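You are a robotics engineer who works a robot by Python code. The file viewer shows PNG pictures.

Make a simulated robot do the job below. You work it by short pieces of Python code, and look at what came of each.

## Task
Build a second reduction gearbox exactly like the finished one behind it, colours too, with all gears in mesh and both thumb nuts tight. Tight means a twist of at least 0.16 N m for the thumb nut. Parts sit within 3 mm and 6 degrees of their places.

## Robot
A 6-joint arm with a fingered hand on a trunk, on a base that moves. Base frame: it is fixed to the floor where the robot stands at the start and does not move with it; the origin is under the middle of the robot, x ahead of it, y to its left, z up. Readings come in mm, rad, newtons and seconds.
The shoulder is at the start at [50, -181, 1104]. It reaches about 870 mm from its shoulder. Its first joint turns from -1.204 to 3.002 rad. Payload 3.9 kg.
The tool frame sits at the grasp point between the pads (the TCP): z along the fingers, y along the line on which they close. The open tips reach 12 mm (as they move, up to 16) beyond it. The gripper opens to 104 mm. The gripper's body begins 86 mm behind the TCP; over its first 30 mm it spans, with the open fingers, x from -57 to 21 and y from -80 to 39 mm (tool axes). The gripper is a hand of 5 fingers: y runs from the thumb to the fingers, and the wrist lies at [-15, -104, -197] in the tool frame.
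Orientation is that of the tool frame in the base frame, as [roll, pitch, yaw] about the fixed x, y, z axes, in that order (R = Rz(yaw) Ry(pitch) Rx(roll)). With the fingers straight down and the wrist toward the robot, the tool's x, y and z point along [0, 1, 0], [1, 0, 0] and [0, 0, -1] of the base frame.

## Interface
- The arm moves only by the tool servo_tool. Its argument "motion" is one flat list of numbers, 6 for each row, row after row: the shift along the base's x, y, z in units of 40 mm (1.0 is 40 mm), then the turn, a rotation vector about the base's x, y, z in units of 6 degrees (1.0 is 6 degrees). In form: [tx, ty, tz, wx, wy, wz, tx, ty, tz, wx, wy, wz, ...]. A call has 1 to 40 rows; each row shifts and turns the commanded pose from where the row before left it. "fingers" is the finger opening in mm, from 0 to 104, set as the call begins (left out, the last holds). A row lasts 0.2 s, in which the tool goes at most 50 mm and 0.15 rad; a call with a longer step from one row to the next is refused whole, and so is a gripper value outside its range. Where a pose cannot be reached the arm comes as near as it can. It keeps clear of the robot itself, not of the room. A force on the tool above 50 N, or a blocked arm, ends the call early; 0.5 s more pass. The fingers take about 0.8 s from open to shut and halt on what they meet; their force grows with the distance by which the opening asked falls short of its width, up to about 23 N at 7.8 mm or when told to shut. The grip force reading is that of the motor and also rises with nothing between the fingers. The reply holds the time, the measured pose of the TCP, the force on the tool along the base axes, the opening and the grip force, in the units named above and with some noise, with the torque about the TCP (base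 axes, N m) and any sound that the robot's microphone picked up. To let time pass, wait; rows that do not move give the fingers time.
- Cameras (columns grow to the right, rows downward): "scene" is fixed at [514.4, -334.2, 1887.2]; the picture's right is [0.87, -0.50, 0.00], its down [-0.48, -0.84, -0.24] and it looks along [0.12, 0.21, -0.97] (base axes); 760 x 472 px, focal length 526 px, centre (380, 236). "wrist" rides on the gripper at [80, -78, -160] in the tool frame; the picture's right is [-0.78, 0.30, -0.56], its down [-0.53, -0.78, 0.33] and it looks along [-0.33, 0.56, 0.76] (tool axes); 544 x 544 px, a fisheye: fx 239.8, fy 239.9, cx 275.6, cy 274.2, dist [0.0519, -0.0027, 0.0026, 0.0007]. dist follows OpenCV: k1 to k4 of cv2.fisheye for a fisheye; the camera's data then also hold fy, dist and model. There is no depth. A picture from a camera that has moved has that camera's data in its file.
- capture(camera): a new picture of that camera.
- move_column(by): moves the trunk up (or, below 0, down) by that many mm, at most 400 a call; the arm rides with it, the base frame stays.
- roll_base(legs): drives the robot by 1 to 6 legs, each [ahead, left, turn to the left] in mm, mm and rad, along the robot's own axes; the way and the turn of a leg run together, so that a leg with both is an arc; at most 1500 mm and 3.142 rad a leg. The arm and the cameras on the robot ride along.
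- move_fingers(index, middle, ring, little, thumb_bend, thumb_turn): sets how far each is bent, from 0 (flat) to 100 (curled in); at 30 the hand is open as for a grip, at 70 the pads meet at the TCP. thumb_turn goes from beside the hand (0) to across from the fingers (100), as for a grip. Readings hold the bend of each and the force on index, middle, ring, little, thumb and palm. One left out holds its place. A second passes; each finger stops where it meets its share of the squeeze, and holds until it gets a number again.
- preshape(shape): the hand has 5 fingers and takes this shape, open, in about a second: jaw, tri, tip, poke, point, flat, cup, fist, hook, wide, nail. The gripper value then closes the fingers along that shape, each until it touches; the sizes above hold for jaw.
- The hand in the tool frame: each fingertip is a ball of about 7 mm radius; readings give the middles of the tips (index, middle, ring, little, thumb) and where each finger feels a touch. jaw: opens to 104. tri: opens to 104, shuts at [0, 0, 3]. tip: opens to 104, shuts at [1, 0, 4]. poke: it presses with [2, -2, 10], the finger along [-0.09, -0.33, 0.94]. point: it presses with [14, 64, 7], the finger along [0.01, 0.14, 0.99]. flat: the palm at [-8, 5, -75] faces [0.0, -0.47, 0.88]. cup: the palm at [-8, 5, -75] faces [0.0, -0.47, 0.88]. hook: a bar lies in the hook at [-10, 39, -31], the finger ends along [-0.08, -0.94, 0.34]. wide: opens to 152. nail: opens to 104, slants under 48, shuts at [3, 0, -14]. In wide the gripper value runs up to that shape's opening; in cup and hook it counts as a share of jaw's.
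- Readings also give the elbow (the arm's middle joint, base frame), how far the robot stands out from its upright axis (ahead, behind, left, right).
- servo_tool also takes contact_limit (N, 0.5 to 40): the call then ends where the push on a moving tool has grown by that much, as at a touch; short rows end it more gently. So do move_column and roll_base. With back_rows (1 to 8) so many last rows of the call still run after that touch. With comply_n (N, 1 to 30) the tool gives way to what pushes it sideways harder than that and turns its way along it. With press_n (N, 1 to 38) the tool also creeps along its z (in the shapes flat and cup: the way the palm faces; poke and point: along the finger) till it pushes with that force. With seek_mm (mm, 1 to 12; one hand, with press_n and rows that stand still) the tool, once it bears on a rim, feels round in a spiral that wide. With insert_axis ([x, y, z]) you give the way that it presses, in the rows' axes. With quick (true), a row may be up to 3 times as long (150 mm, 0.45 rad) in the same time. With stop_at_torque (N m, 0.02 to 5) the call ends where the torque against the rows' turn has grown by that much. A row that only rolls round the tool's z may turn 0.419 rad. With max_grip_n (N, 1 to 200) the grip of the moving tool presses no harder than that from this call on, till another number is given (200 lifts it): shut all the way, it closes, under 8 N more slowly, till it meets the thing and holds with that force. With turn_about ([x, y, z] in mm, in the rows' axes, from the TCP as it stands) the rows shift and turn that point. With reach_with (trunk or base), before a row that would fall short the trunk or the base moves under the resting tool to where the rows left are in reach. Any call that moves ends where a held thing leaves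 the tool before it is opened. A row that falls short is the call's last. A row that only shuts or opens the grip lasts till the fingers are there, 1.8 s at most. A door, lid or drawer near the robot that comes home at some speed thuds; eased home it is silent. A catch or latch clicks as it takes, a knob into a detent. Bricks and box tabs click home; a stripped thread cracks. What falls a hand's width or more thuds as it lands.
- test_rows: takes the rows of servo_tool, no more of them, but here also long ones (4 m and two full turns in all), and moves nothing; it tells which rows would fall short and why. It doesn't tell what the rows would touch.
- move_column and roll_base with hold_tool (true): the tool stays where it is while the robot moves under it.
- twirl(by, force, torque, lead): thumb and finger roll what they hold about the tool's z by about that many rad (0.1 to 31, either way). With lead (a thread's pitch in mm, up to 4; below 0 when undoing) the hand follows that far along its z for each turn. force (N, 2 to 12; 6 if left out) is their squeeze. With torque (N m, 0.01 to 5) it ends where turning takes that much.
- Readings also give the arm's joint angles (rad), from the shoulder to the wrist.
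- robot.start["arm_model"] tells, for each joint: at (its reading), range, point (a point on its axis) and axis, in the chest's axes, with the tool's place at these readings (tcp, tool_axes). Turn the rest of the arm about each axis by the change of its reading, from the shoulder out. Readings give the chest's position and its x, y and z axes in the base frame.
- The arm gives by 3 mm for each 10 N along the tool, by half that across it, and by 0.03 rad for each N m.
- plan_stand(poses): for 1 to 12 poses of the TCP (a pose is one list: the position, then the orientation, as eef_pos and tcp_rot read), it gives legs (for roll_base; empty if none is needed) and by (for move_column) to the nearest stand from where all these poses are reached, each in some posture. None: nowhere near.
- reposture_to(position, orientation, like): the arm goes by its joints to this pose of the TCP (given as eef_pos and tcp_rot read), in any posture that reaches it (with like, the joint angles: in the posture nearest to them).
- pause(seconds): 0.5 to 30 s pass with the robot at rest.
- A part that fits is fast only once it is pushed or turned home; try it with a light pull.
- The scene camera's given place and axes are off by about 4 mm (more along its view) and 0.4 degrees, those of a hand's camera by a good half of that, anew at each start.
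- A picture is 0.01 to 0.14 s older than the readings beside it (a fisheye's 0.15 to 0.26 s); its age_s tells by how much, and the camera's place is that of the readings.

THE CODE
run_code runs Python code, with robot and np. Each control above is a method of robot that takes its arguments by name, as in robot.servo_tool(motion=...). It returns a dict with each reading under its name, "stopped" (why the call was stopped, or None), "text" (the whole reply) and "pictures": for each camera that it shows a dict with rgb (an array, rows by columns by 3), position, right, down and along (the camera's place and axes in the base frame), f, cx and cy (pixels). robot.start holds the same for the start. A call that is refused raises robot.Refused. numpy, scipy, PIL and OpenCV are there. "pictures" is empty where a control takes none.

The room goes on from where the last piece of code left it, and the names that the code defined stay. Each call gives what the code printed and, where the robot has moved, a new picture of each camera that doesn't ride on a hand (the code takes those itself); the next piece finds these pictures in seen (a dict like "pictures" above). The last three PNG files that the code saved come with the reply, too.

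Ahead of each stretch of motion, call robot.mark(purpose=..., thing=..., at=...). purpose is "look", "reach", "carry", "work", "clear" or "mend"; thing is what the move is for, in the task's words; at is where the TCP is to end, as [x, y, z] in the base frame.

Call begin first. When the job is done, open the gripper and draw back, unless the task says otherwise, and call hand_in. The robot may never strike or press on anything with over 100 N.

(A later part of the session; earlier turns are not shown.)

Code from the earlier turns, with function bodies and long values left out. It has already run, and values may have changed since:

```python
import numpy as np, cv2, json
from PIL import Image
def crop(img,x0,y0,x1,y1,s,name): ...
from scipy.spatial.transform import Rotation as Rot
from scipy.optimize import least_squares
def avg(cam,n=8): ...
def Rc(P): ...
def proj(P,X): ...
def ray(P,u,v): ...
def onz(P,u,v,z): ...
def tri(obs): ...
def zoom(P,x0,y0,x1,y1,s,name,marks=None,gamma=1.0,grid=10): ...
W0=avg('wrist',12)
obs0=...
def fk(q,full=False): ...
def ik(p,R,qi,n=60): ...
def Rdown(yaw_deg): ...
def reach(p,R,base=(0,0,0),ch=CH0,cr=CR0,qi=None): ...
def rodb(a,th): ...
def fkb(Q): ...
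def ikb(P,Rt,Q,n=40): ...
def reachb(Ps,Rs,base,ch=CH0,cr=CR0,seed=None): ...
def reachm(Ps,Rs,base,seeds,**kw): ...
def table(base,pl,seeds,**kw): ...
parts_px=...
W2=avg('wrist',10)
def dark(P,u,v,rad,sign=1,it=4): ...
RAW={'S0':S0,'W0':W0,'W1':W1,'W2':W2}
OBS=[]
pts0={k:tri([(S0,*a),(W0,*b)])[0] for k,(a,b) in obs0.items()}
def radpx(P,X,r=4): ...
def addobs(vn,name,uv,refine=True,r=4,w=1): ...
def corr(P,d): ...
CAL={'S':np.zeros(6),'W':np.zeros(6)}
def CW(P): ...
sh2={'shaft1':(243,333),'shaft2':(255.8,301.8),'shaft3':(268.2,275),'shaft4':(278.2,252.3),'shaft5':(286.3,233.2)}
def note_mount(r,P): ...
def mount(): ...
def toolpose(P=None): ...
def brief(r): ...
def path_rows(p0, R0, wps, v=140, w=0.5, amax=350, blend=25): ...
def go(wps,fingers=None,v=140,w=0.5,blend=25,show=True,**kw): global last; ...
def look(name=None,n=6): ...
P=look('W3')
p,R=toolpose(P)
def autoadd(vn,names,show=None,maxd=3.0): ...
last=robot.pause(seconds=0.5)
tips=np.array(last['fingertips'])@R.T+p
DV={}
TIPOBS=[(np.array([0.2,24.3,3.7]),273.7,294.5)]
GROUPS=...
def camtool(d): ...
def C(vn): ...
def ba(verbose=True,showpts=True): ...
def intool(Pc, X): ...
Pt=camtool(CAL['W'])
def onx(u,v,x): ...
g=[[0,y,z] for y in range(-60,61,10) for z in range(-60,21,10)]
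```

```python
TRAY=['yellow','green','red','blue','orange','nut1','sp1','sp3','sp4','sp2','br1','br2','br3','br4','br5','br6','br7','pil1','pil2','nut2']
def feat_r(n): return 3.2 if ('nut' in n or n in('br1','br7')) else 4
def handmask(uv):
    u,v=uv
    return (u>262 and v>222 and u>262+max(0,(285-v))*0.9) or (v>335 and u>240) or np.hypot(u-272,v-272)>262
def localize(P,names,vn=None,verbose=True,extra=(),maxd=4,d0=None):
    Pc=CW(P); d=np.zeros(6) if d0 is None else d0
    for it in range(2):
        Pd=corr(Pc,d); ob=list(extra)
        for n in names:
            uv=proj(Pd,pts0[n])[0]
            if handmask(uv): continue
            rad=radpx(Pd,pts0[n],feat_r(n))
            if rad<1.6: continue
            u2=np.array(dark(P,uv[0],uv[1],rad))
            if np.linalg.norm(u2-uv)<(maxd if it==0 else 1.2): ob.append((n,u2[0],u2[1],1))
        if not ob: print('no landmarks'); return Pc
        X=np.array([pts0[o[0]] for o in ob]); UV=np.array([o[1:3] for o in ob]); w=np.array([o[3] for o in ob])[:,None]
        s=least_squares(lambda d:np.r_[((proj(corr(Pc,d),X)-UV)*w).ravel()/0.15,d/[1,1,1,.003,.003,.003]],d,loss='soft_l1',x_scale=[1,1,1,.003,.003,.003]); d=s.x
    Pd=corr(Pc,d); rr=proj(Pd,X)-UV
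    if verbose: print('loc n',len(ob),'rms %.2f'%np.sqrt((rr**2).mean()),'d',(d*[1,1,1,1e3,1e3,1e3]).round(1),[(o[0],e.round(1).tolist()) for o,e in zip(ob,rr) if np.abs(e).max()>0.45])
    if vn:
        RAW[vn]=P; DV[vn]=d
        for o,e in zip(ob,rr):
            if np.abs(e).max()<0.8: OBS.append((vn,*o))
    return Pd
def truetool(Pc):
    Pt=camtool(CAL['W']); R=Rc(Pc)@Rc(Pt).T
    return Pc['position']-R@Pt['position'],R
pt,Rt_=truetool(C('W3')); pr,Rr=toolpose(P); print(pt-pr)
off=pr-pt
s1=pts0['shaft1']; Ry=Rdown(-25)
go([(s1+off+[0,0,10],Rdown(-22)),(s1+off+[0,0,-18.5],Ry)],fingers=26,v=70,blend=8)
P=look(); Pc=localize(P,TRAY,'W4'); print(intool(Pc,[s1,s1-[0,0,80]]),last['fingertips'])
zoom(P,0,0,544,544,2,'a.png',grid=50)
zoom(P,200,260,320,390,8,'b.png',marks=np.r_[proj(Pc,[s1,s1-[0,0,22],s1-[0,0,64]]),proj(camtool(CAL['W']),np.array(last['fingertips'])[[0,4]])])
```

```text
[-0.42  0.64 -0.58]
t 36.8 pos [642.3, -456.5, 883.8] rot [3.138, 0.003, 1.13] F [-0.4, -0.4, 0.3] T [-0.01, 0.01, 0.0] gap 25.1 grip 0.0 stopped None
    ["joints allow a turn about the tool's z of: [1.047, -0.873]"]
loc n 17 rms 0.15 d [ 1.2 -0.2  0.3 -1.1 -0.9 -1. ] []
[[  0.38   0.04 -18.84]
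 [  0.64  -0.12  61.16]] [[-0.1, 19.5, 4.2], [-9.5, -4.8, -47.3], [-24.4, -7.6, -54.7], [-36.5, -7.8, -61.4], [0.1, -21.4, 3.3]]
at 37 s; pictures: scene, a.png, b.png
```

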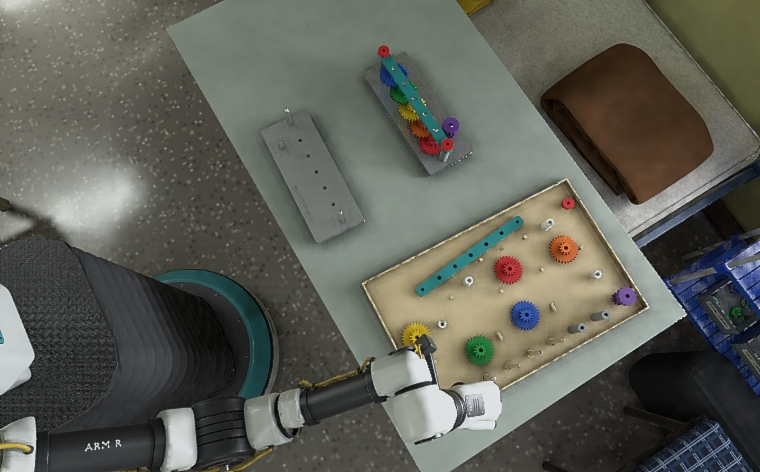

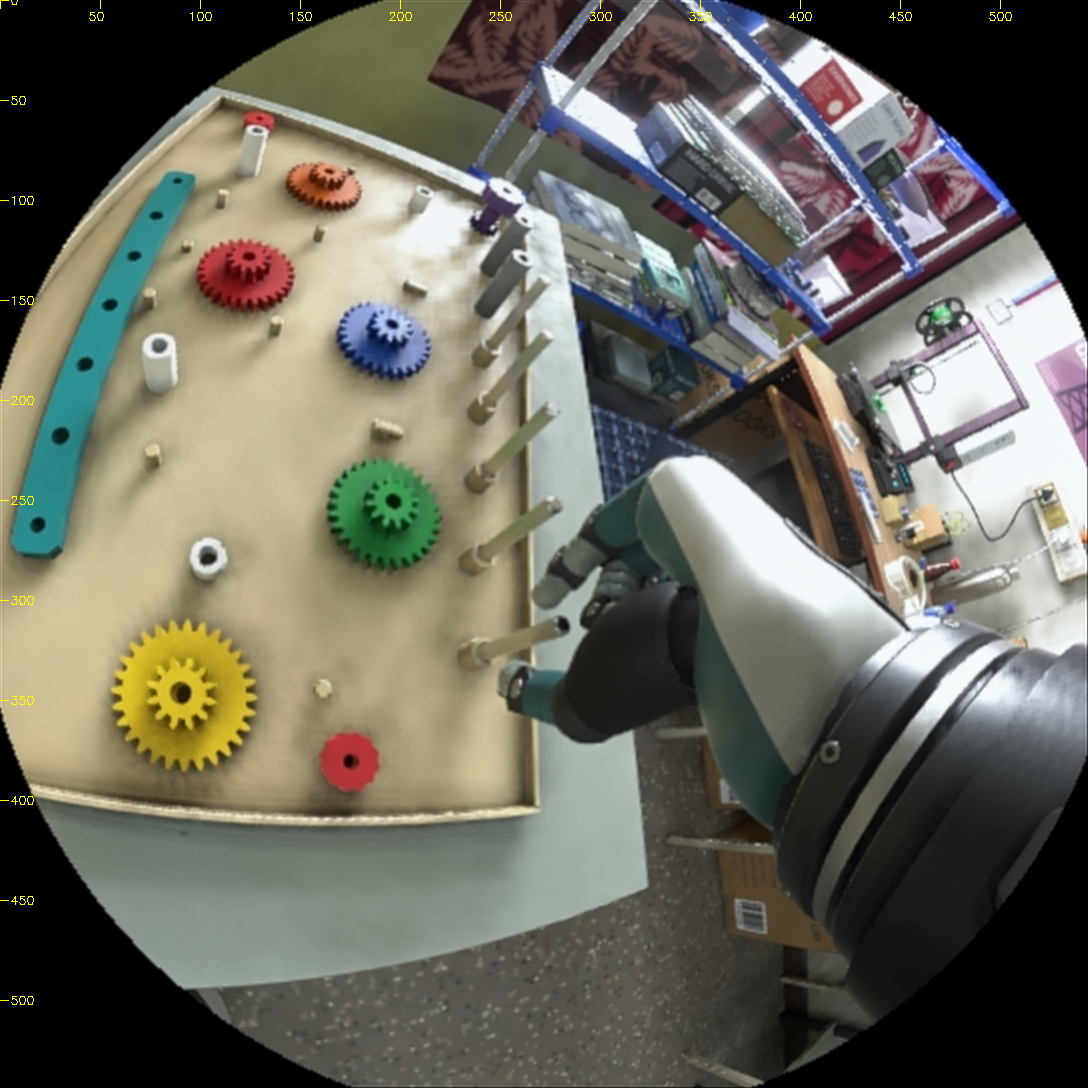

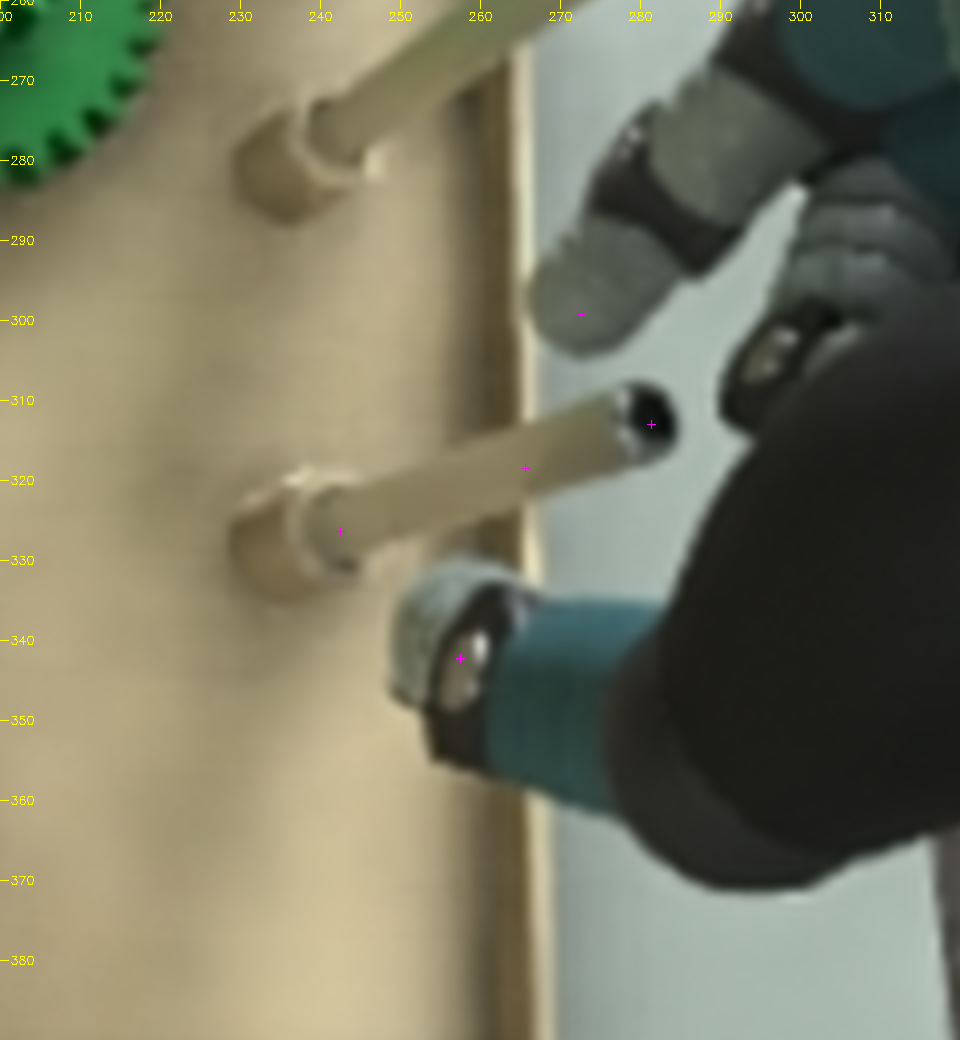

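```python
OBS.append(('W4','shaft1',281.0,312.6,0.5)); TIPOBS.append((np.array([-0.1,20.0,4.2]),272.8,297.5))
ba(showpts=False)
print(intool(C('W4'),[pts0['shaft1']]))
def still(n=1): return [0.]*6*n
def grip(f=14,to=0,n=2):
    global last
    last=robot.servo_tool(motion=still(n),fingers=to,max_grip_n=f); brief(last); print('   tips',last['fingertips'][0],last['fingertips'][4],last['finger forces'],last.get('mean force'))
grip(14)
P=look(); Pc=localize(P,TRAY); s1=pts0['shaft1']; print(intool(Pc,[s1,s1-[0,0,80]]))
print(last['text'])
zoom(P,200,260,320,390,8,'b.png',marks=np.r_[proj(Pc,[s1,s1-[0,0,22],s1-[0,0,64]]),proj(camtool(CAL['W']),np.array(last['fingertips'])[[0,4]])])
```

```text
S0 rms 0.08  []
W0 rms 0.09 [ 0.2  0.5 -0.1 -0.5  0.5  0.9] []
W2 rms 0.1 [-0.3 -0.4  0.   0.9  2.8 -1.1] []
W1 rms 0.07 [ 0.1 -0.1 -0.1 -0.1  0.6  2.8] []
W3 rms 0.13 [-0.9 -0.1  0.  -1.1 -1.9 -0. ] [('shaft1', [-0.0, -0.6])]
W4 rms 0.06 [ 0.8 -0.2  0.1 -0.7  0.  -1.2] []
S [ 1.02 -1.22  3.4  -0.07  0.51 -0.23] [3.02 2.94 2.46 0.17 0.17 0.16]
W [ 1.16  0.1   0.14 -0.25  0.29  0.1 ] [0.63 0.68 2.24 0.11 0.13 0.15]
[[  0.02   0.2  -18.26]]
t 38.7 pos [642.2, -456.5, 883.7] rot [3.138, 0.003, 1.13] F [-0.5, 0.4, -0.6] T [0.02, 0.0, 0.0] gap 5.0 grip 14.0 stopped None
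    ['mean force: [-0.31, 0.17, -0.04]', 'touch: [[1.5, 5.1, 2.9], -, -, -, [1.0, -3.4, 3.3]]', "joints allow a turn about the tool's z of: [1.047, -0.873]"]
   tips [0.7, 8.8, 3.2] [0.0, -7.8, 3.2] [12.1, 0.0, 0.0, 0.0, 12.2, 0.0] [-0.31, 0.17, -0.04]
loc n 16 rms 0.07 d [ 0.7 -0.  -0.  -0.4  0.8 -1.4] []
[[  0.33   0.1  -18.32]
 [  0.7   -0.16  61.68]]
clock: 38.7
eef_pos: [642.2, -456.5, 883.7]
tcp_rot: [3.138, 0.003, 1.13]
ft_force: [-0.5, 0.4, -0.6]
mean force: [-0.31, 0.17, -0.04]
ft_torque: [0.02, 0.0, 0.0]
finger_gap: 5.0
grasp_force: 14.0
shape: tip
bend: [69.0, 97.0, 99.0, 100.0, 69.0, 100.0]
finger forces: [12.1, 0.0, 0.0, 0.0, 12.2, 0.0]
fingertips: [[0.7, 8.8, 3.2], [-8.5, -2.6, -53.2], [-24.7, -7.0, -62.2], [-36.3, -7.0, -67.3], [0.0, -7.8, 3.2]]
touch: [[1.5, 5.1, 2.9], -, -, -, [1.0, -3.4, 3.3]]
joint angles: [0.81, 0.358, 0.0, 1.018, 0.094, -1.18, 0.26]
elbow: [258.3, -295.9, 1030.5]
joints allow a turn about the tool's z of: [1.047, -0.873]
trunk travel left (down, up): [-335.0, 122.0]
robot x, y, heading: [1.3, 0.2, -0.0]
stands out: [684.0, 284.0, 284.0, 522.0]
chest position: [-16.6, -3.5, 1233.4]
chest axes: [[0.9991, 0.0001, -0.0415], [0.0, 1.0, 0.0031], [0.0415, -0.0031, 0.9991]]
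at 39 s; pictures: scene, b.png
```

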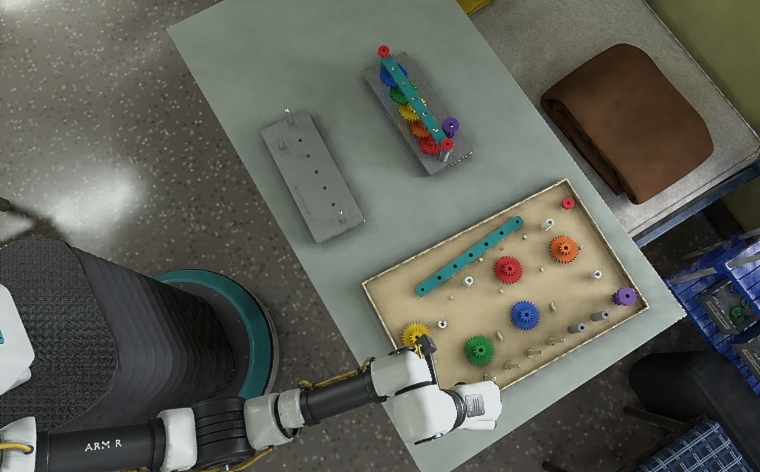

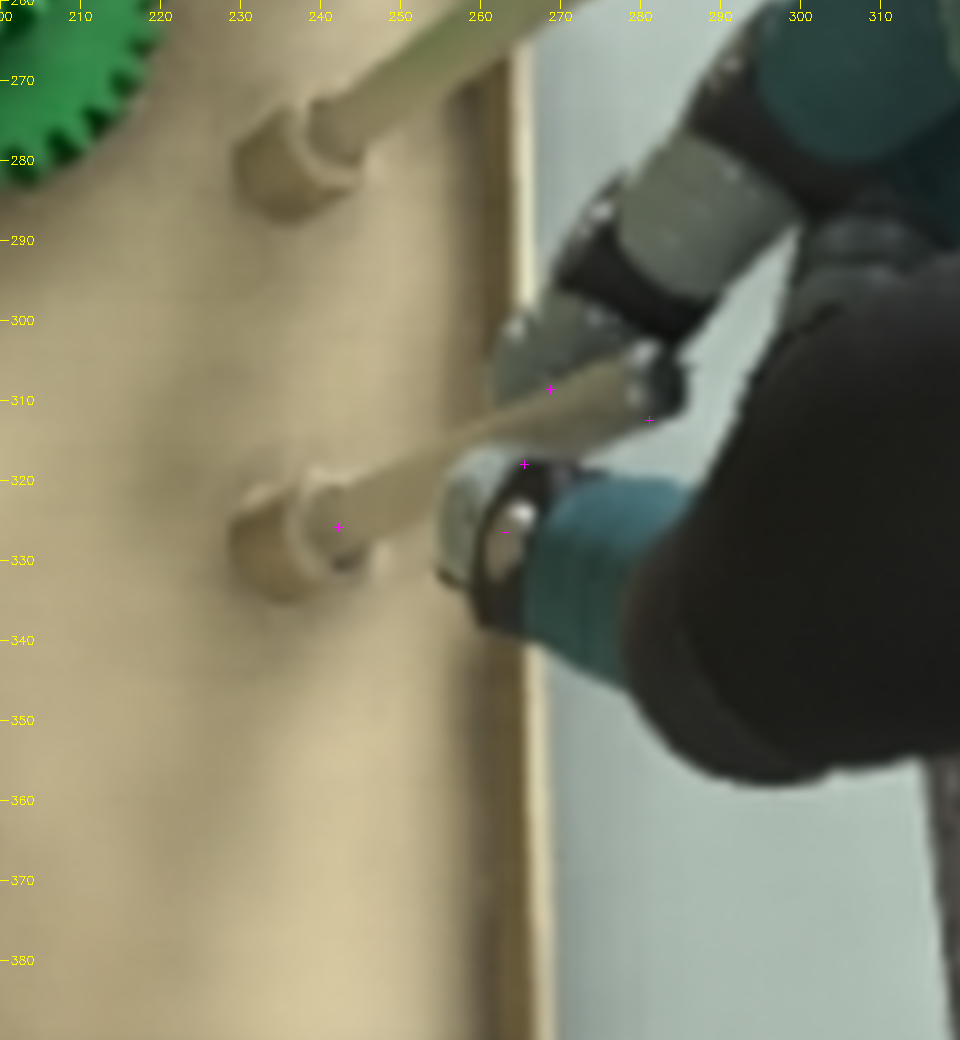

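```python
def base(): return np.array(last['robot x, y, heading'],float)
def Rz(a): return Rot.from_euler('z',a).as_matrix()
def roll_to(b,**kw):
    global last
    c=base(); th=b[2]-c[2]; d=Rz(-c[2])[:2,:2]@(np.array(b[:2])-c[:2])
    V=np.eye(2) if abs(th)<1e-3 else np.array([[np.sin(th),-(1-np.cos(th))],[1-np.cos(th),np.sin(th)]])/th
    a=np.linalg.solve(V,d)
    last=robot.roll_base(legs=[[float(a[0]),float(a[1]),float(th)]],**kw); brief(last); print('   base',last['robot x, y, heading'],'want',b)
def pre(b,p,R):
    # pose to take now, so that it rides to (p,R) when the base goes to b
    c=base(); M=Rz(c[2]-b[2])
    return M@(np.array(p,float)-[b[0],b[1],0])+[c[0],c[1],0],M@R
PB=(-60,100,0.45)
h=pts0['h1']
robot.mark(purpose='carry',thing='shaft',at=[float(h[0]),float(h[1]),885.])
p,R=toolpose(); pp,Rp=pre(PB,[h[0],h[1],995],Rdown(0)); print(pp)
go([(p+[0,0,28],R)],v=45)
p,R=toolpose()
go([(p+[0,0,75],R),(pp,Rp)],v=170,blend=30)
roll_to(PB)
P=look(); 
zoom(P,0,0,544,544,2,'a.png',grid=50)
zoom(P,200,260,320,390,8,'b.png')
print(last['text'])
```

```text
[ 629.78 -239.19  995.  ]
t 40.0 pos [641.4, -456.3, 912.1] rot [3.138, 0.003, 1.13] F [-0.7, -0.2, -0.6] T [-0.01, 0.02, 0.0] gap 5.0 grip 14.1 stopped None
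    ['touch: [[1.6, 5.1, 3.3], -, -, -, [0.9, -3.3, 3.3]]', "joints allow a turn about the tool's z of: [1.047, -0.873]"]
t 42.8 pos [628.6, -239.4, 992.9] rot [-3.139, 0.004, 1.118] F [-0.7, 0.1, -0.4] T [0.03, 0.02, 0.01] gap 5.0 grip 14.0 stopped None
    ['touch: [[0.2, 4.1, 2.9], -, -, -, [1.2, -2.5, 2.8]]', "joints allow a turn about the tool's z of: [1.396, -1.92]"]
t 48.8 pos [618.7, 122.7, 993.7] rot [-3.138, 0.004, 1.527] F [0.3, -0.2, 0.1] T [0.01, 0.0, 0.0] gap 4.8 grip 14.2 stopped stopped in leg 1: the robot was blocked (the scanner: something stands in the base's way); the commanded pose is now the measured one
    ['touch: [[0.7, 4.9, 3.2], -, -, -, [1.4, -1.9, 2.9]]', 'stops so far: 1', "stopped in leg 1: the robot was blocked (the scanner: something stands in the base's way); the commanded pose is now the measured one"]
   base [-51.5, 93.8, 0.404] want (-60, 100, 0.45)
clock: 48.8
eef_pos: [618.7, 122.7, 993.7]
tcp_rot: [-3.138, 0.004, 1.527]
ft_force: [0.3, -0.2, 0.1]
ft_torque: [0.01, 0.0, 0.0]
finger_gap: 4.8
grasp_force: 14.2
shape: tip
bend: [68.0, 100.0, 100.0, 100.0, 69.0, 100.0]
finger forces: [13.3, 0.1, 0.1, 0.1, 13.2, 0.0]
fingertips: [[0.8, 8.8, 3.9], [-8.3, -2.9, -59.0], [-25.0, -5.0, -66.0], [-37.2, -6.1, -70.2], [1.2, -6.9, 3.0]]
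touch: [[0.7, 4.9, 3.2], -, -, -, [1.4, -1.9, 2.9]]
joint angles: [0.831, -0.089, 0.0, 1.422, -0.354, -1.621, 0.365]
elbow: [261.8, 62.0, 1021.8]
trunk travel left (down, up): [-337.0, 120.0]
robot x, y, heading: [-51.5, 93.8, 0.404]
stands out: [673.0, 322.0, 284.0, 305.0]
chest position: [-68.3, 83.3, 1232.2]
chest axes: [[0.918, 0.3943, -0.0416], [-0.3946, 0.9189, 0.0019], [0.039, 0.0147, 0.9991]]
stops so far: 1
stopped in leg 1: the robot was blocked (the scanner: something stands in the base's way); the commanded pose is now the measured one
at 49 s; pictures: scene, a.png, b.png
```

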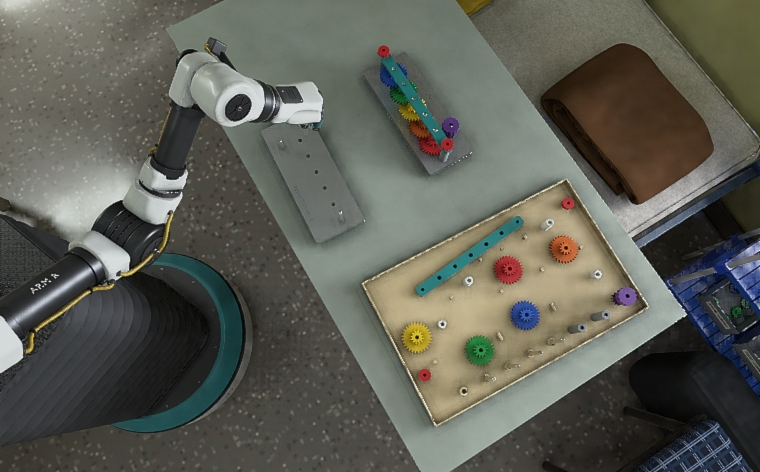

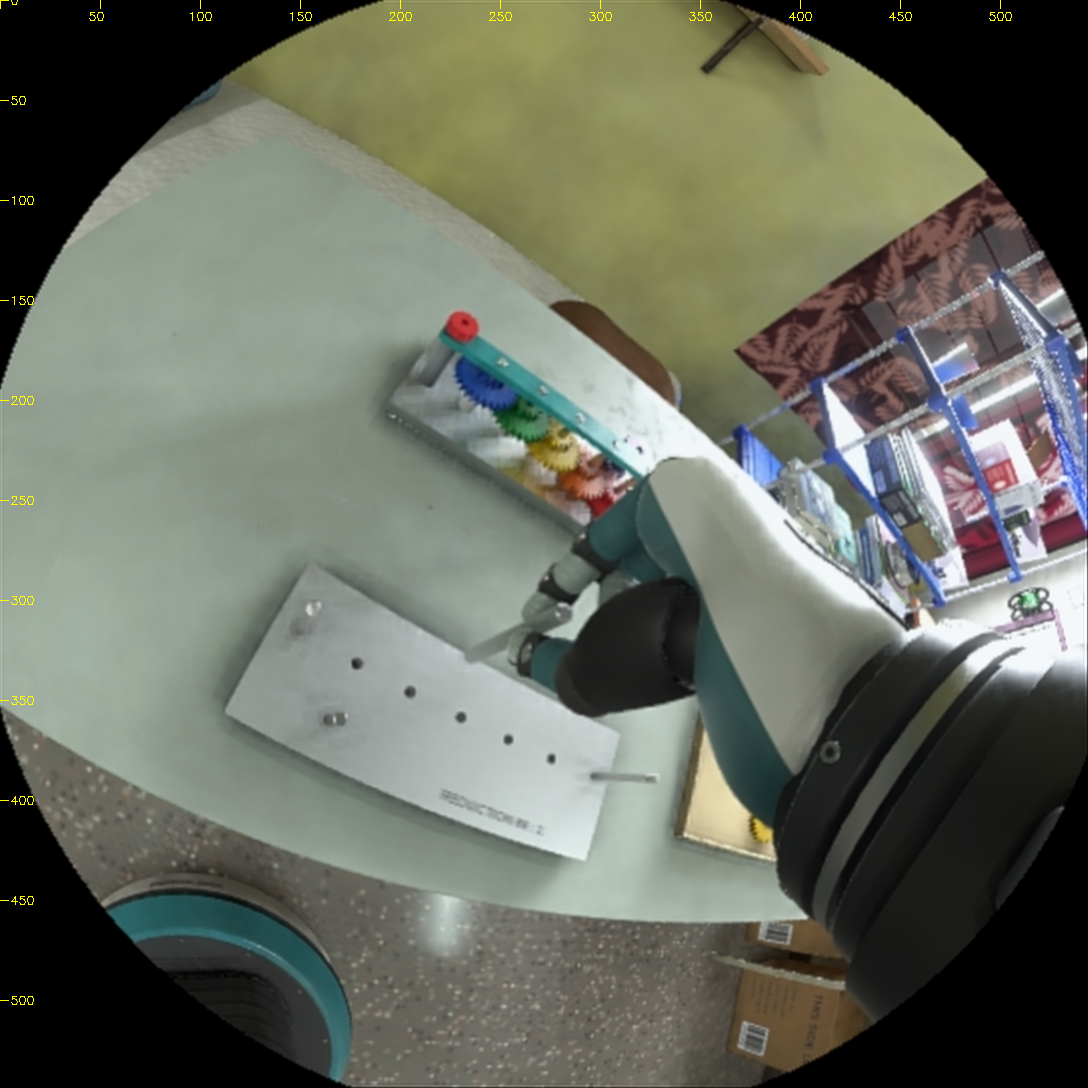

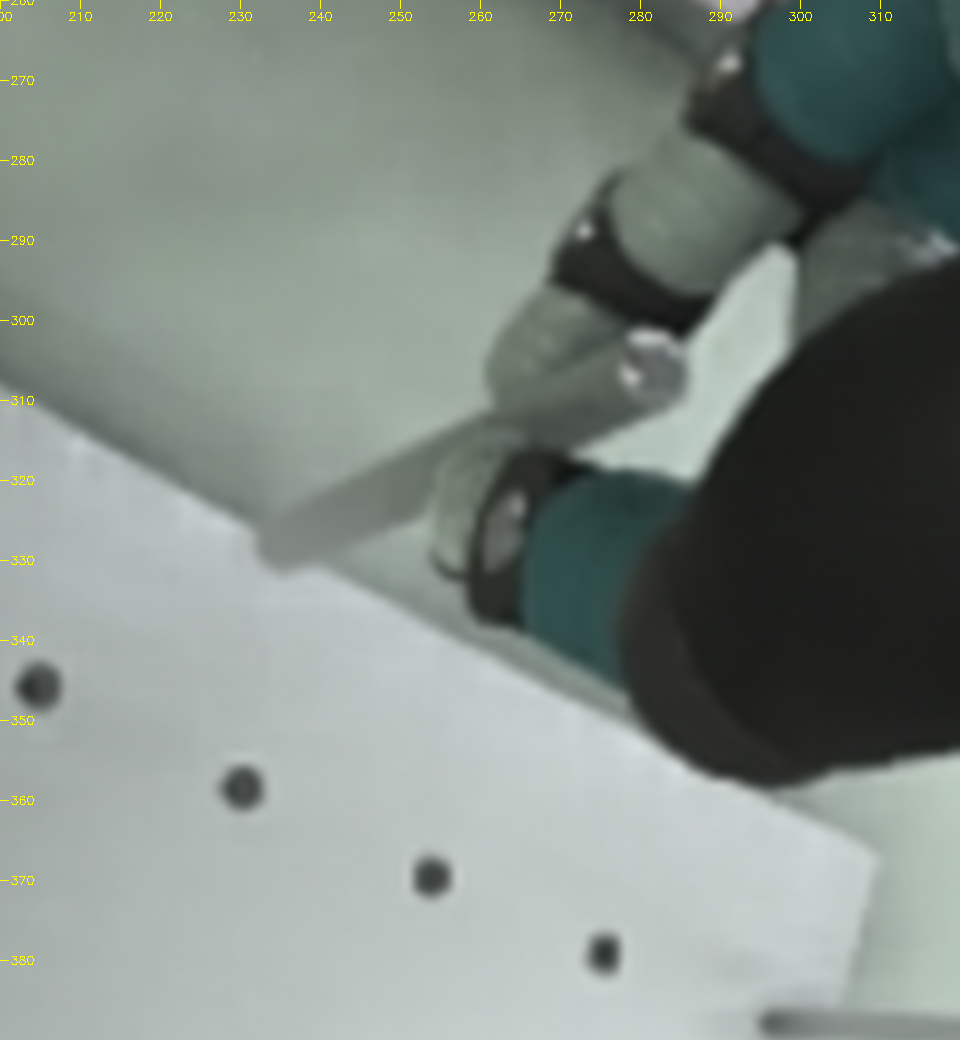

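```python
PB=(-45,85,0.42)
PLATE=['h1','h2','h3','h4','h5']
Pc=localize(P,PLATE+['mnutA'],'W5',maxd=6)
Pt=camtool(CAL['W'])
def fit_rod(top_uv,bot_uv,L,pinch,ztop=None):
    # rod ends in the tool frame from the two end pixels, its length and the pinch point
    Pt=camtool(CAL['W'])
    def f(x):
        a=x[:3]; d=np.array([x[3],x[4],1.]); d/=np.linalg.norm(d); b=a+L*d
        q=a+d*(pinch[2]-a[2])/d[2]
        r=[(proj(Pt,a)[0]-top_uv)/0.3,(proj(Pt,b)[0]-bot_uv)/0.3,(q[:2]-pinch[:2])/0.6]
        if ztop is not None: r.append([(a[2]-ztop)/0.4])
        return np.concatenate(r)
    s=least_squares(f,[0,0,-18,0,0]); x=s.x; d=np.array([x[3],x[4],1.]); d/=np.linalg.norm(d)
    print('rod top',x[:3],'bottom',x[:3]+L*d,'tilt deg',np.degrees(x[3:]),'res',s.fun.round(1))
    return x[:3],x[:3]+L*d
a,b=fit_rod([281.7,306.5],[235.8,327.7],80,np.array([1.1,1.2,3.1]),-18.3)
def circ(c,r,ax=(0,0,1),n=24):
    ax=np.array(ax,float); ax/=np.linalg.norm(ax); e1=np.cross(ax,[0,1,0]); e1/=np.linalg.norm(e1); e2=np.cross(ax,e1)
    t=np.linspace(0,2*np.pi,n,endpoint=False); return np.array(c)+r*(np.outer(np.cos(t),e1)+np.outer(np.sin(t),e2))
def zoomo(P,box,s,name,curves=(),marks=None,gamma=1.0,stretch=False):
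    Q=dict(P)
    if stretch:
        sub=P['rgb'][box[1]:box[3],box[0]:box[2]]; lo,hi=np.percentile(sub,stretch[0]),np.percentile(sub,stretch[1]); Q['rgb']=(P['rgb']-lo)/(hi-lo)*255
    o=zoom(Q,*box,s,None,marks=marks,gamma=gamma)
    for c in curves:
        for u,v in c: cv2.circle(o,(int(round((u-box[0])*s)),int(round((v-box[1])*s))),1,(255,0,255),-1)
    if name: Image.fromarray(o).save(name)
    return o
zoomo(P,(220,290,300,345),14,'a.png',[proj(Pt,circ(a,4,b-a)),proj(Pt,circ(b,3.2,b-a)),proj(Pt,circ(b-(b-a)/80,4,b-a))],stretch=(5,99))
zoomo(P,(130,280,340,410),6,'b.png',marks=proj(Pc,[pts0[k] for k in PLATE]))
zoomo(P,(185,145,335,275),8,'c.png');
```

```text
loc n 4 rms 0.30 d [  0.4  -0.9   1.6   2.9   1.8 -16.8] [('h1', [0.3, -0.6]), ('h3', [-0.2, 0.5])]
rod top [  1.57   4.1  -18.73] bottom [ 0.4   0.3  61.17] tilt deg [-0.84 -2.72] res [-0.4  0.8 -0.2  0.4  0.2  3.1 -1.1]
at 49 s; pictures: a.png, b.png, c.png
```

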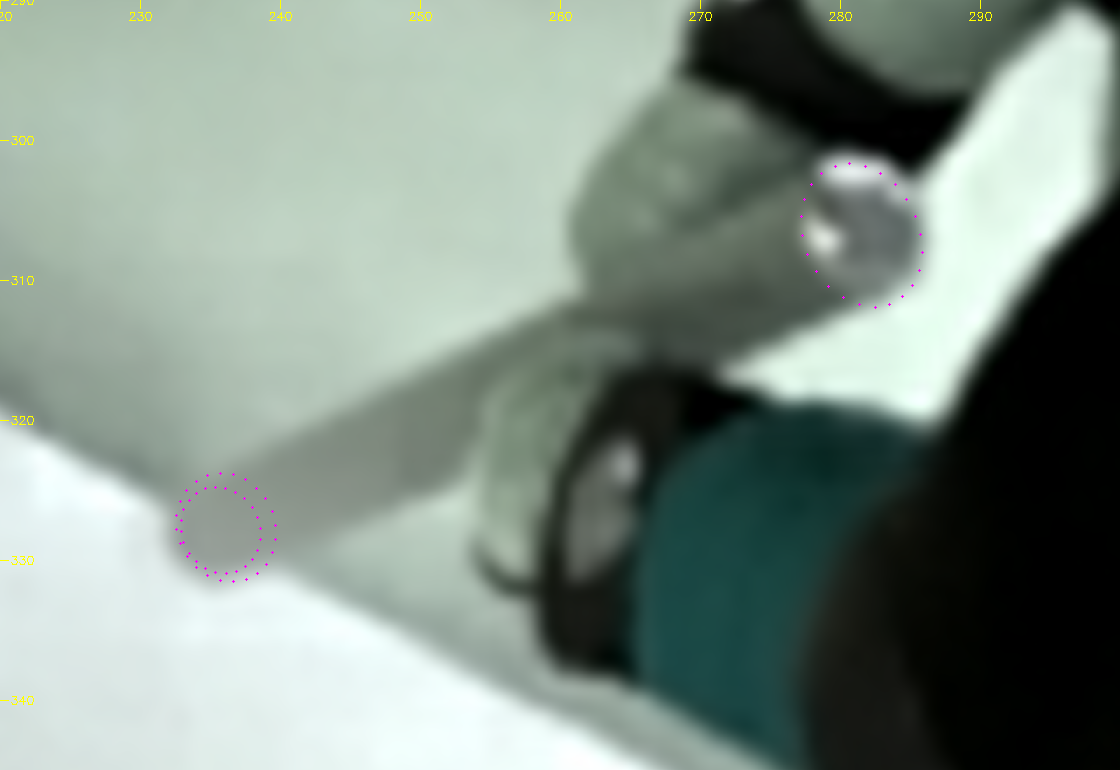

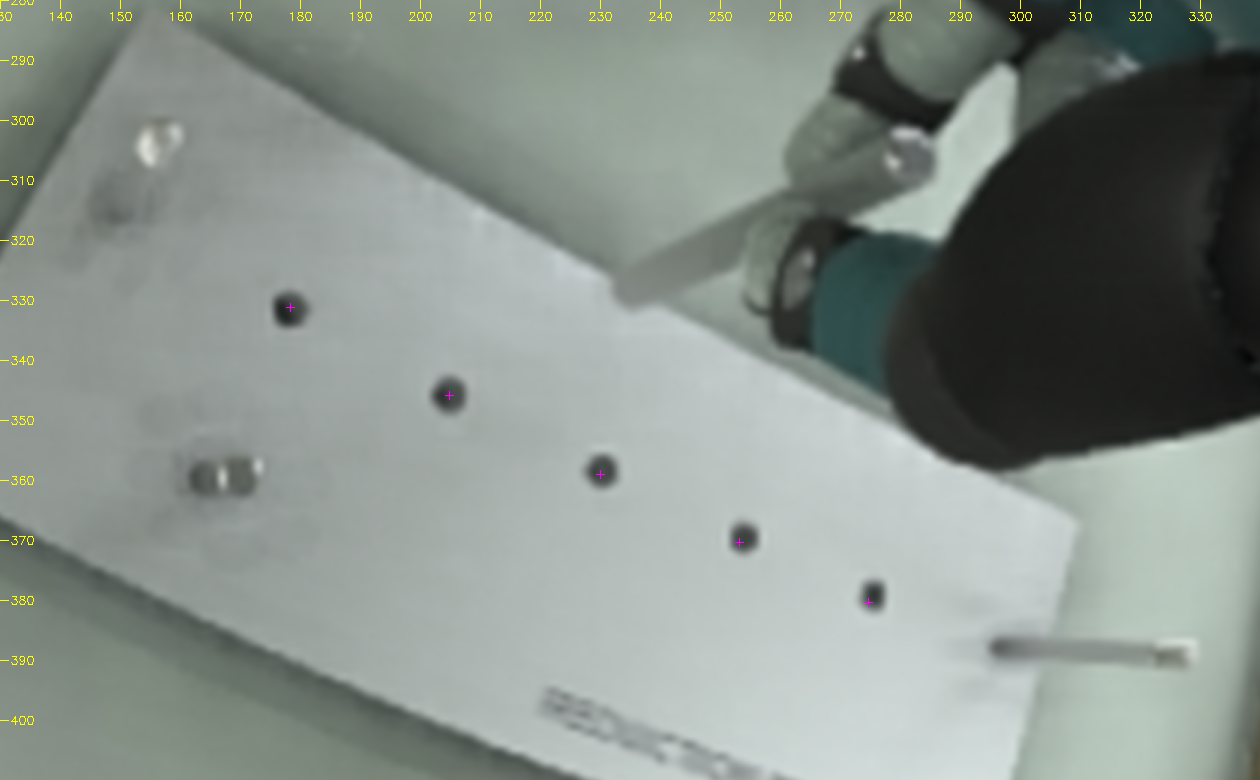

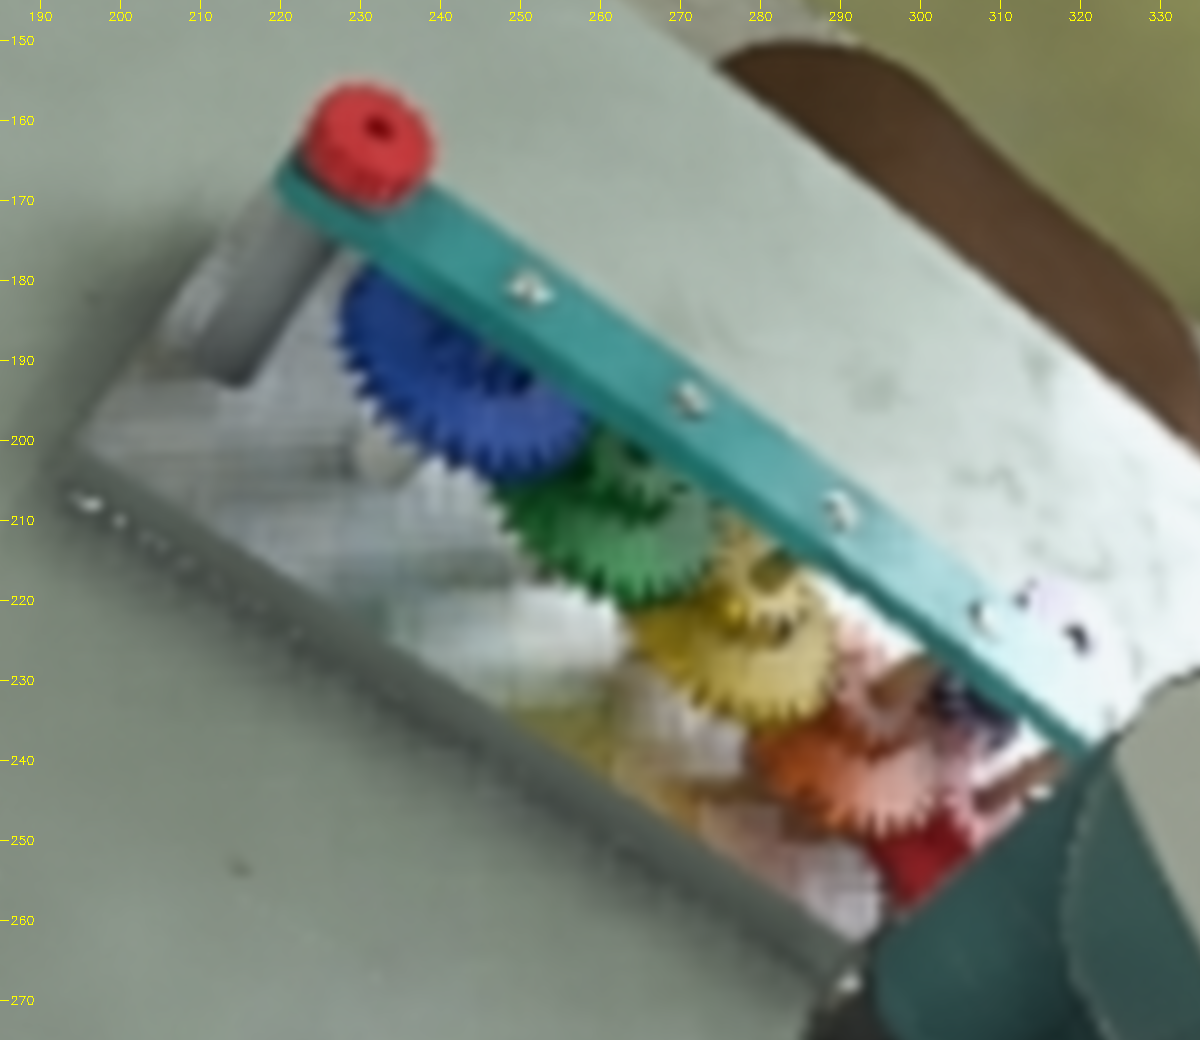

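```python
OBS=[o for o in OBS if o[0]!='W5']; DV.pop('W5',None)
STAND={}; BE={0:np.zeros(3)}; cur=[1]; BE[1]=np.zeros(3)
def bcorr(P,b):
    R=Rz(b[2]); Q=dict(P); c=np.array([650.,0,0])
    Q['position']=R@(P['position']-c)+c+[b[0],b[1],0]
    for k in('right','down','along'): Q[k]=R@P[k]
    return Q
def C(vn):
    P=corr(RAW[vn],CAL[vn[0]])
    if vn in DV: P=corr(P,DV[vn])
    return bcorr(P,BE[STAND.get(vn,0)])
def ba(verbose=True,showpts=True):
    from scipy.sparse import lil_matrix
    cnt={}
    for o in OBS: cnt[o[1]]=cnt.get(o[1],0)+1
    nm=[n for n in cnt if cnt[n]>=2]; idx={n:i for i,n in enumerate(nm)}
    byv={}
    for o in OBS:
        if o[1] in idx: byv.setdefault(o[0],[]).append(o)
    wv=[v for v in byv if v[0]=='W']; st=sorted({STAND.get(v,0) for v in wv}-{0}); ob=12+6*len(wv); o0=ob+3*len(st)
    pre_={vn:([idx[o[1]] for o in os_],np.array([o[2:4] for o in os_]),np.array([o[4] for o in os_])[:,None]) for vn,os_ in byv.items()}
    def f(x,det=False):
        X=x[o0:].reshape(-1,3); out=[]
        for vn,os_ in byv.items():
            P=corr(RAW[vn],x[:6] if vn[0]=='S' else x[6:12])
            if vn[0]=='W':
                k=12+6*wv.index(vn); P=corr(P,x[k:k+6]); out.append(x[k:k+6]/[.8,.8,.8,.003,.003,.003])
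                if STAND.get(vn,0): kk=ob+3*st.index(STAND[vn]); P=bcorr(P,x[kk:kk+3])
            ii,uv,w=pre_[vn]; rr=proj(P,X[ii])-uv
            if det: print(vn,'rms',np.sqrt((rr**2).mean()).round(2),(x[k:k+6]*[1,1,1,1e3,1e3,1e3]).round(1) if vn[0]=='W' else '',[(o[1],e.round(1).tolist()) for o,e in zip(os_,rr) if np.abs(e).max()>0.5])
            out.append((rr*w).ravel()/0.12)
        out.append(x[:6]/[4,4,7,.007,.007,.007]); out.append(x[6:12]/[2.3,2.3,3,.004,.004,.004])
        out.append((x[ob:o0].reshape(-1,3)/[30,30,.05]).ravel())
        Pt=camtool(x[6:12])
        for Xt,u,v in TIPOBS: out.append((proj(Pt,Xt)[0]-[u,v])/0.7)
        for g in GROUPS:
            z=np.array([X[idx[n],2] for n in g if n in idx])
            if len(z)>1: out.append((z-z.mean())/0.15)
        return np.concatenate(out)
    x0=np.r_[CAL['S'],CAL['W'],np.ravel([DV.get(v,np.zeros(6)) for v in wv]),np.ravel([BE[s] for s in st]),np.array([pts0[n] for n in nm]).ravel()]
    s=least_squares(f,x0,loss='soft_l1',f_scale=1.5,x_scale=np.r_[[1,1,1,.003,.003,.003]*(2+len(wv)),[1,1,.003]*len(st),np.ones(3*len(nm))],max_nfev=25)
    CAL['S']=s.x[:6]; CAL['W']=s.x[6:12]
    for i,v in enumerate(wv): DV[v]=s.x[12+6*i:18+6*i]
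    for i,k in enumerate(st): BE[k]=s.x[ob+3*i:ob+3*i+3]
    for n,i in idx.items(): pts0[n]=s.x[o0+3*i:o0+3+3*i]
    if verbose:
        f(s.x,True); Cv=np.linalg.inv(s.jac.T@s.jac); sd=np.sqrt(np.diag(Cv))
        k=np.array([1,1,1,57.3,57.3,57.3]); print('S',CAL['S']*k,sd[:6]*k); print('W',CAL['W']*k,sd[6:12]*k); print({k:(BE[k]*[1,1,1e3]).round(1).tolist() for k in st})
        for n,i in idx.items():
            if showpts is True or (showpts and n in showpts): print(n,pts0[n],sd[o0+3*i:o0+3+3*i].round(1))
RAW['W5']=P; STAND['W5']=1
for n,uv in {'h1':(178.3,331.5),'h2':(204.8,345.8),'h3':(230.2,358.5),'h4':(254,369.6),'h5':(275.5,379.2),'mnutA':(232.3,160.9)}.items(): addobs('W5',n,uv,r=feat_r(n))
for n in ['studA','studB','post','ms1','ms3']:
    OBS.append(('S0',n,*obs0[n][0],0.3)); OBS.append(('W0',n,*obs0[n][1],0.3))
OBS+= [('W5','studA',157.3,302.8,0.3),('W5','studB',328,389,0.3),('W5','post',170.3,359.2,0.3),('W5','ms1',251.2,181,0.3),('W5','ms3',290,208.5,0.3),('W0','mnutA',141.2,55.8,0.4),('W0','mnutB',215.7,100.5,0.4),('W2','mnutB',*dark(W2,99.7,89.8,1.8),0.6)]
GROUPS+= [['studA','studB'],['ms1','ms3']]
ba()
```

```text
S0 rms 0.12  []
W0 rms 0.18 [ 0.2  0.6 -0.1 -0.1  1.   0.6] [('studA', [0.5, 0.1]), ('ms3', [-0.6, -0.4])]
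W2 rms 0.12 [-0.1 -0.5  0.1  0.6  2.3 -0.8] [('mnutB', [-0.6, -0.1])]
W1 rms 0.08 [ 0.2 -0.1 -0.1  0.2  0.8  2.6] []
W3 rms 0.12 [-1.  -0.1 -0.1 -1.2 -2.   0.2] [('shaft1', [0.0, -0.5])]
W4 rms 0.06 [ 0.8 -0.1 -0.  -0.9  0.2 -1.1] []
W5 rms 0.1 [-0.1  0.1  0.2 -0.6 -0.5 -0.3] []
S [ 4.46 -2.01  3.42 -0.1   0.32 -0.15] [3.15 2.75 2.44 0.15 0.17 0.16]
W [ 1.43 -0.2  -0.31 -0.27  0.27  0.09] [0.59 0.68 2.25 0.11 0.11 0.14]
{1: [2.4, -2.0, 0.1]}
h1 [610.2  158.5  839.87] [2.2 1.7 2.1]
h2 [608.58 118.17 839.83] [2.1 1.6 2.1]
h3 [607.02  77.74 839.84] [2.  1.6 2.1]
h4 [605.27  37.55 839.92] [1.9 1.5 2.1]
h5 [603.54  -2.86 839.83] [1.8 1.4 2.1]
yellow [ 615.41 -323.01  841.42] [1.3 1.2 2. ]
green [ 710.79 -405.76  841.48] [1.3 1.3 2. ]
red [ 848.   -298.89  841.56] [1.6 1.5 2. ]
blue [ 826.35 -392.63  841.52] [1.5 1.5 2. ]
orange [ 971.06 -319.45  841.47] [1.9 1.7 2. ]
nut1 [ 592.09 -391.8   835.44] [1.2 1.2 2. ]
nut2 [1033.22 -242.38  835.45] [2.2 1.8 2.1]
sp1 [ 672.94 -325.74  832.26] [1.3 1.3 2.1]
sp2 [ 995.   -395.78  842.25] [1.9 1.8 2.1]
sp3 [ 761.83 -278.85  849.95] [1.5 1.3 2.1]
sp4 [ 965.71 -259.78  858.77] [1.9 1.7 2. ]
br1 [ 674.62 -247.1   831.65] [1.4 1.3 2.1]
br2 [ 716.52 -243.    831.65] [1.5 1.3 2.1]
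br3 [ 756.72 -239.03  831.62] [1.5 1.4 2.1]
br4 [ 796.9  -235.06  831.62] [1.6 1.4 2.1]
br5 [ 836.94 -231.15  831.64] [1.7 1.5 2.1]
br6 [ 877.   -227.25  831.65] [1.8 1.5 2.1]
br7 [ 919.12 -223.09  831.57] [1.9 1.6 2.1]
pil1 [ 893.11 -463.02  879.46] [1.6 1.6 2. ]
pil2 [ 946.66 -465.44  879.32] [1.7 1.8 2. ]
knob [1009.59 -458.27  867.06] [1.9 1.9 2.1]
mnutA [849.08 216.08 916.13] [2.6 1.9 2.1]
mnutB [854.7  -29.07 916.08] [2.  1.6 2.1]
shaft1 [ 641.75 -455.1   903.25] [1.2 1.3 2. ]
shaft2 [ 692.51 -455.73  903.25] [1.3 1.3 2. ]
shaft3 [ 742.9  -458.27  903.27] [1.4 1.4 2. ]
shaft4 [ 792.31 -459.64  903.28] [1.5 1.5 2. ]
shaft5 [ 840.46 -460.81  903.27] [1.6 1.6 2. ]
studA [611.98 199.86 911.16] [2.3 1.8 2.1]
studB [602.42 -44.64 911.15] [1.8 1.4 2.1]
post [570.38 159.84 879.61] [2.2 1.8 2.3]
ms1 [849.42 173.71 904.88] [2.6 1.9 2.2]
ms3 [851.42  94.29 904.86] [2.4 1.8 2.2]
at 49 s; pictures: none, as the robot has not moved
```

```python
BEc=[BE[1].copy()]
def localize(P,names,verbose=True,extra=(),search=9,vn=None,bs=(10,10,.02)):
    P0=CW(P); b=BEc[0].copy(); d=np.zeros(6)
    cam=lambda x: bcorr(corr(P0,x[3:]),x[:3]); x=np.r_[b,d]
    Pd=cam(x); vis=[n for n in names if not handmask(proj(Pd,pts0[n])[0]) and radpx(Pd,pts0[n],feat_r(n))>1.6]
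    sh=np.zeros(2)
    if len(extra): sh=np.mean([np.array(o[1:3])-proj(Pd,pts0[o[0]])[0] for o in extra],0)
    elif vis and search:
        g=P['rgb'].max(2).astype(np.float32); sc=np.zeros((2*search+1,)*2)
        for n in vis:
            uv=proj(Pd,pts0[n])[0]; rad=radpx(Pd,pts0[n],feat_r(n))
            dog=(cv2.GaussianBlur(g,(0,0),rad*1.3)-cv2.GaussianBlur(g,(0,0),rad*0.6))/(cv2.GaussianBlur(g,(0,0),rad*1.3)+20)
            sc+=cv2.getRectSubPix(dog,(2*search+1,)*2,(float(uv[0]),float(uv[1])))
        i,j=np.unravel_index(sc.argmax(),sc.shape); sh=np.array([j-search,i-search],float)
    for it in range(2):
        Pd=cam(x); ob=list(extra)
        for n in vis:
            uv=proj(Pd,pts0[n])[0]+(sh if it==0 else 0)
            u2=np.array(dark(P,uv[0],uv[1],radpx(Pd,pts0[n],feat_r(n))))
            if np.linalg.norm(u2-uv)<(3 if it==0 else 1.0): ob.append((n,u2[0],u2[1],1))
        if not ob: print('no landmarks'); return Pd
        X=np.array([pts0[o[0]] for o in ob]); UV=np.array([o[1:3] for o in ob]); w=np.array([o[3] for o in ob])[:,None]
        s=least_squares(lambda x:np.r_[((proj(cam(x),X)-UV)*w).ravel()/0.15,(x[:3]-b)/bs,x[3:]/[.8,.8,.8,.003,.003,.003]],x,loss='soft_l1',x_scale=[1,1,.003,1,1,1,.003,.003,.003]); x=s.x
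    Pd=cam(x); rr=proj(Pd,X)-UV; BEc[0]=x[:3].copy()
    if verbose: print('loc',[o[0] for o in ob] if len(ob)<9 else len(ob),'rms %.2f'%np.sqrt((rr**2).mean()),'b',(x[:3]*[1,1,1e3]).round(1),'d',(x[3:]*[1,1,1,1e3,1e3,1e3]).round(1),[(o[0],e.round(1).tolist()) for o,e in zip(ob,rr) if np.abs(e).max()>0.45])
    if vn:
        RAW[vn]=P; DV[vn]=x[3:]; k=max(BE)+1; STAND[vn]=k; BE[k]=x[:3].copy()
        for o,e in zip(ob,rr):
            if np.abs(e).max()<0.8/o[3]: OBS.append((vn,*o))
    return Pd
def fit_rod(top_uv,bot_uv,L,ztop):
    Pt=camtool(CAL['W'])
    def f(x):
        a=x[:3]; d=np.array([x[3],x[4],1.]); d/=np.linalg.norm(d); b=a+L*d
        return np.r_[(proj(Pt,a)[0]-top_uv),(proj(Pt,b)[0]-bot_uv),(a[2]-ztop)]
    x=least_squares(f,[0,0,-18,0,0]).x; d=np.array([x[3],x[4],1.]); d/=np.linalg.norm(d)
    print('rod top',x[:3],'bottom',x[:3]+L*d,'tilt deg',np.degrees(x[3:]),'at pinch',x[:3]+d*(3-x[2]))
    return x[:3],x[:3]+L*d
def align(R,d):
    # least turn of R so that the tool direction d points straight down
    w_=R@d/np.linalg.norm(d); ax=np.cross(w_,[0,0,-1.]); s=np.linalg.norm(ax)
    return R if s<1e-9 else Rot.from_rotvec(ax/s*np.arcsin(s)).as_matrix()@R
def cmd(P,Pc,pw,Rw):
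    # true tool pose -> pose in the robot's reported frame, by the view P / Pc
    pt,Rt=truetool(Pc); pr,Rr=toolpose(P); M=Rr@Rt.T
    yaw=np.arctan2(M[1,0]-M[0,1],M[0,0]+M[1,1])
    return pr+Rz(yaw)@(np.array(pw)-pt),M@Rw
def place_pose(P,Pc,foot,axis,target,yaw=None):
    pt,Rt=truetool(Pc); Rw=align(Rt if yaw is None else Rdown(yaw),axis)
    return cmd(P,Pc,np.array(target)-Rw@foot,Rw)
print(intool(C('W4'),[pts0['shaft1']]))
a,b=fit_rod([281.7,306.3],[235.5,327.8],80,-18.4)
Pc=localize(P,PLATE+['mnutA'])
pc,Rc_=place_pose(P,Pc,b,b-a,pts0['h1']+[0,0,8])
p,R=toolpose(P); print(pc,p)
go([(np.r_[pc[:2],pc[2]+45],Rc_),(pc,Rc_)],v=120,blend=20)
P=look(); Pc=localize(P,PLATE[1:]+['mnutA'])
Pt=camtool(CAL['W'])
zoomo(P,(215,290,300,350),14,'a.png',[proj(Pt,circ(a,4,b-a)),proj(Pt,circ(b,3.2,b-a)),proj(Pt,circ(b-(b-a)/80,4,b-a)),proj(Pc,circ(pts0['h1'],4.5))],stretch=(5,99))
zoom(P,0,0,544,544,2,'b.png',grid=50)
print(intool(Pc,pts0['h1']),last['touch'])
```

```text
[[  0.21  -0.13 -18.69]]
rod top [  1.22   4.99 -18.4 ] bottom [ 0.47  0.44 61.47] tilt deg [-0.54 -3.27] at pinch [1.02 3.77 2.96]
loc ['h1', 'h2', 'h3', 'mnutA'] rms 0.03 b [ 2.5 -1.9  0.2] d [-0.1  0.1  0.1 -0.8 -0.2 -0.5] []
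[603.89 159.54 909.42] [618.37 121.51 992.97]
t 50.5 pos [603.4, 160.1, 910.9] rot [3.087, -0.01, 1.528] F [0.8, 0.2, 0.2] T [0.03, -0.02, -0.01] gap 4.4 grip 14.3 stopped None
    ['touch: [[1.2, 5.0, 2.8], -, -, -, [0.7, -2.6, 3.0]]', "joints allow a turn about the tool's z of: [1.396, -2.094]", 'stops so far: 1']
loc ['mnutA'] rms 0.00 b [ 31.1  -6.2 -13. ] d [ 0.1 -0.1 -0.   0.4  0.4  0.2] []
[[  1.73 -30.6   69.22]] [[1.2, 5.0, 2.8], None, None, None, [0.7, -2.6, 3.0]]
at 51 s; pictures: scene, a.png, b.png
```

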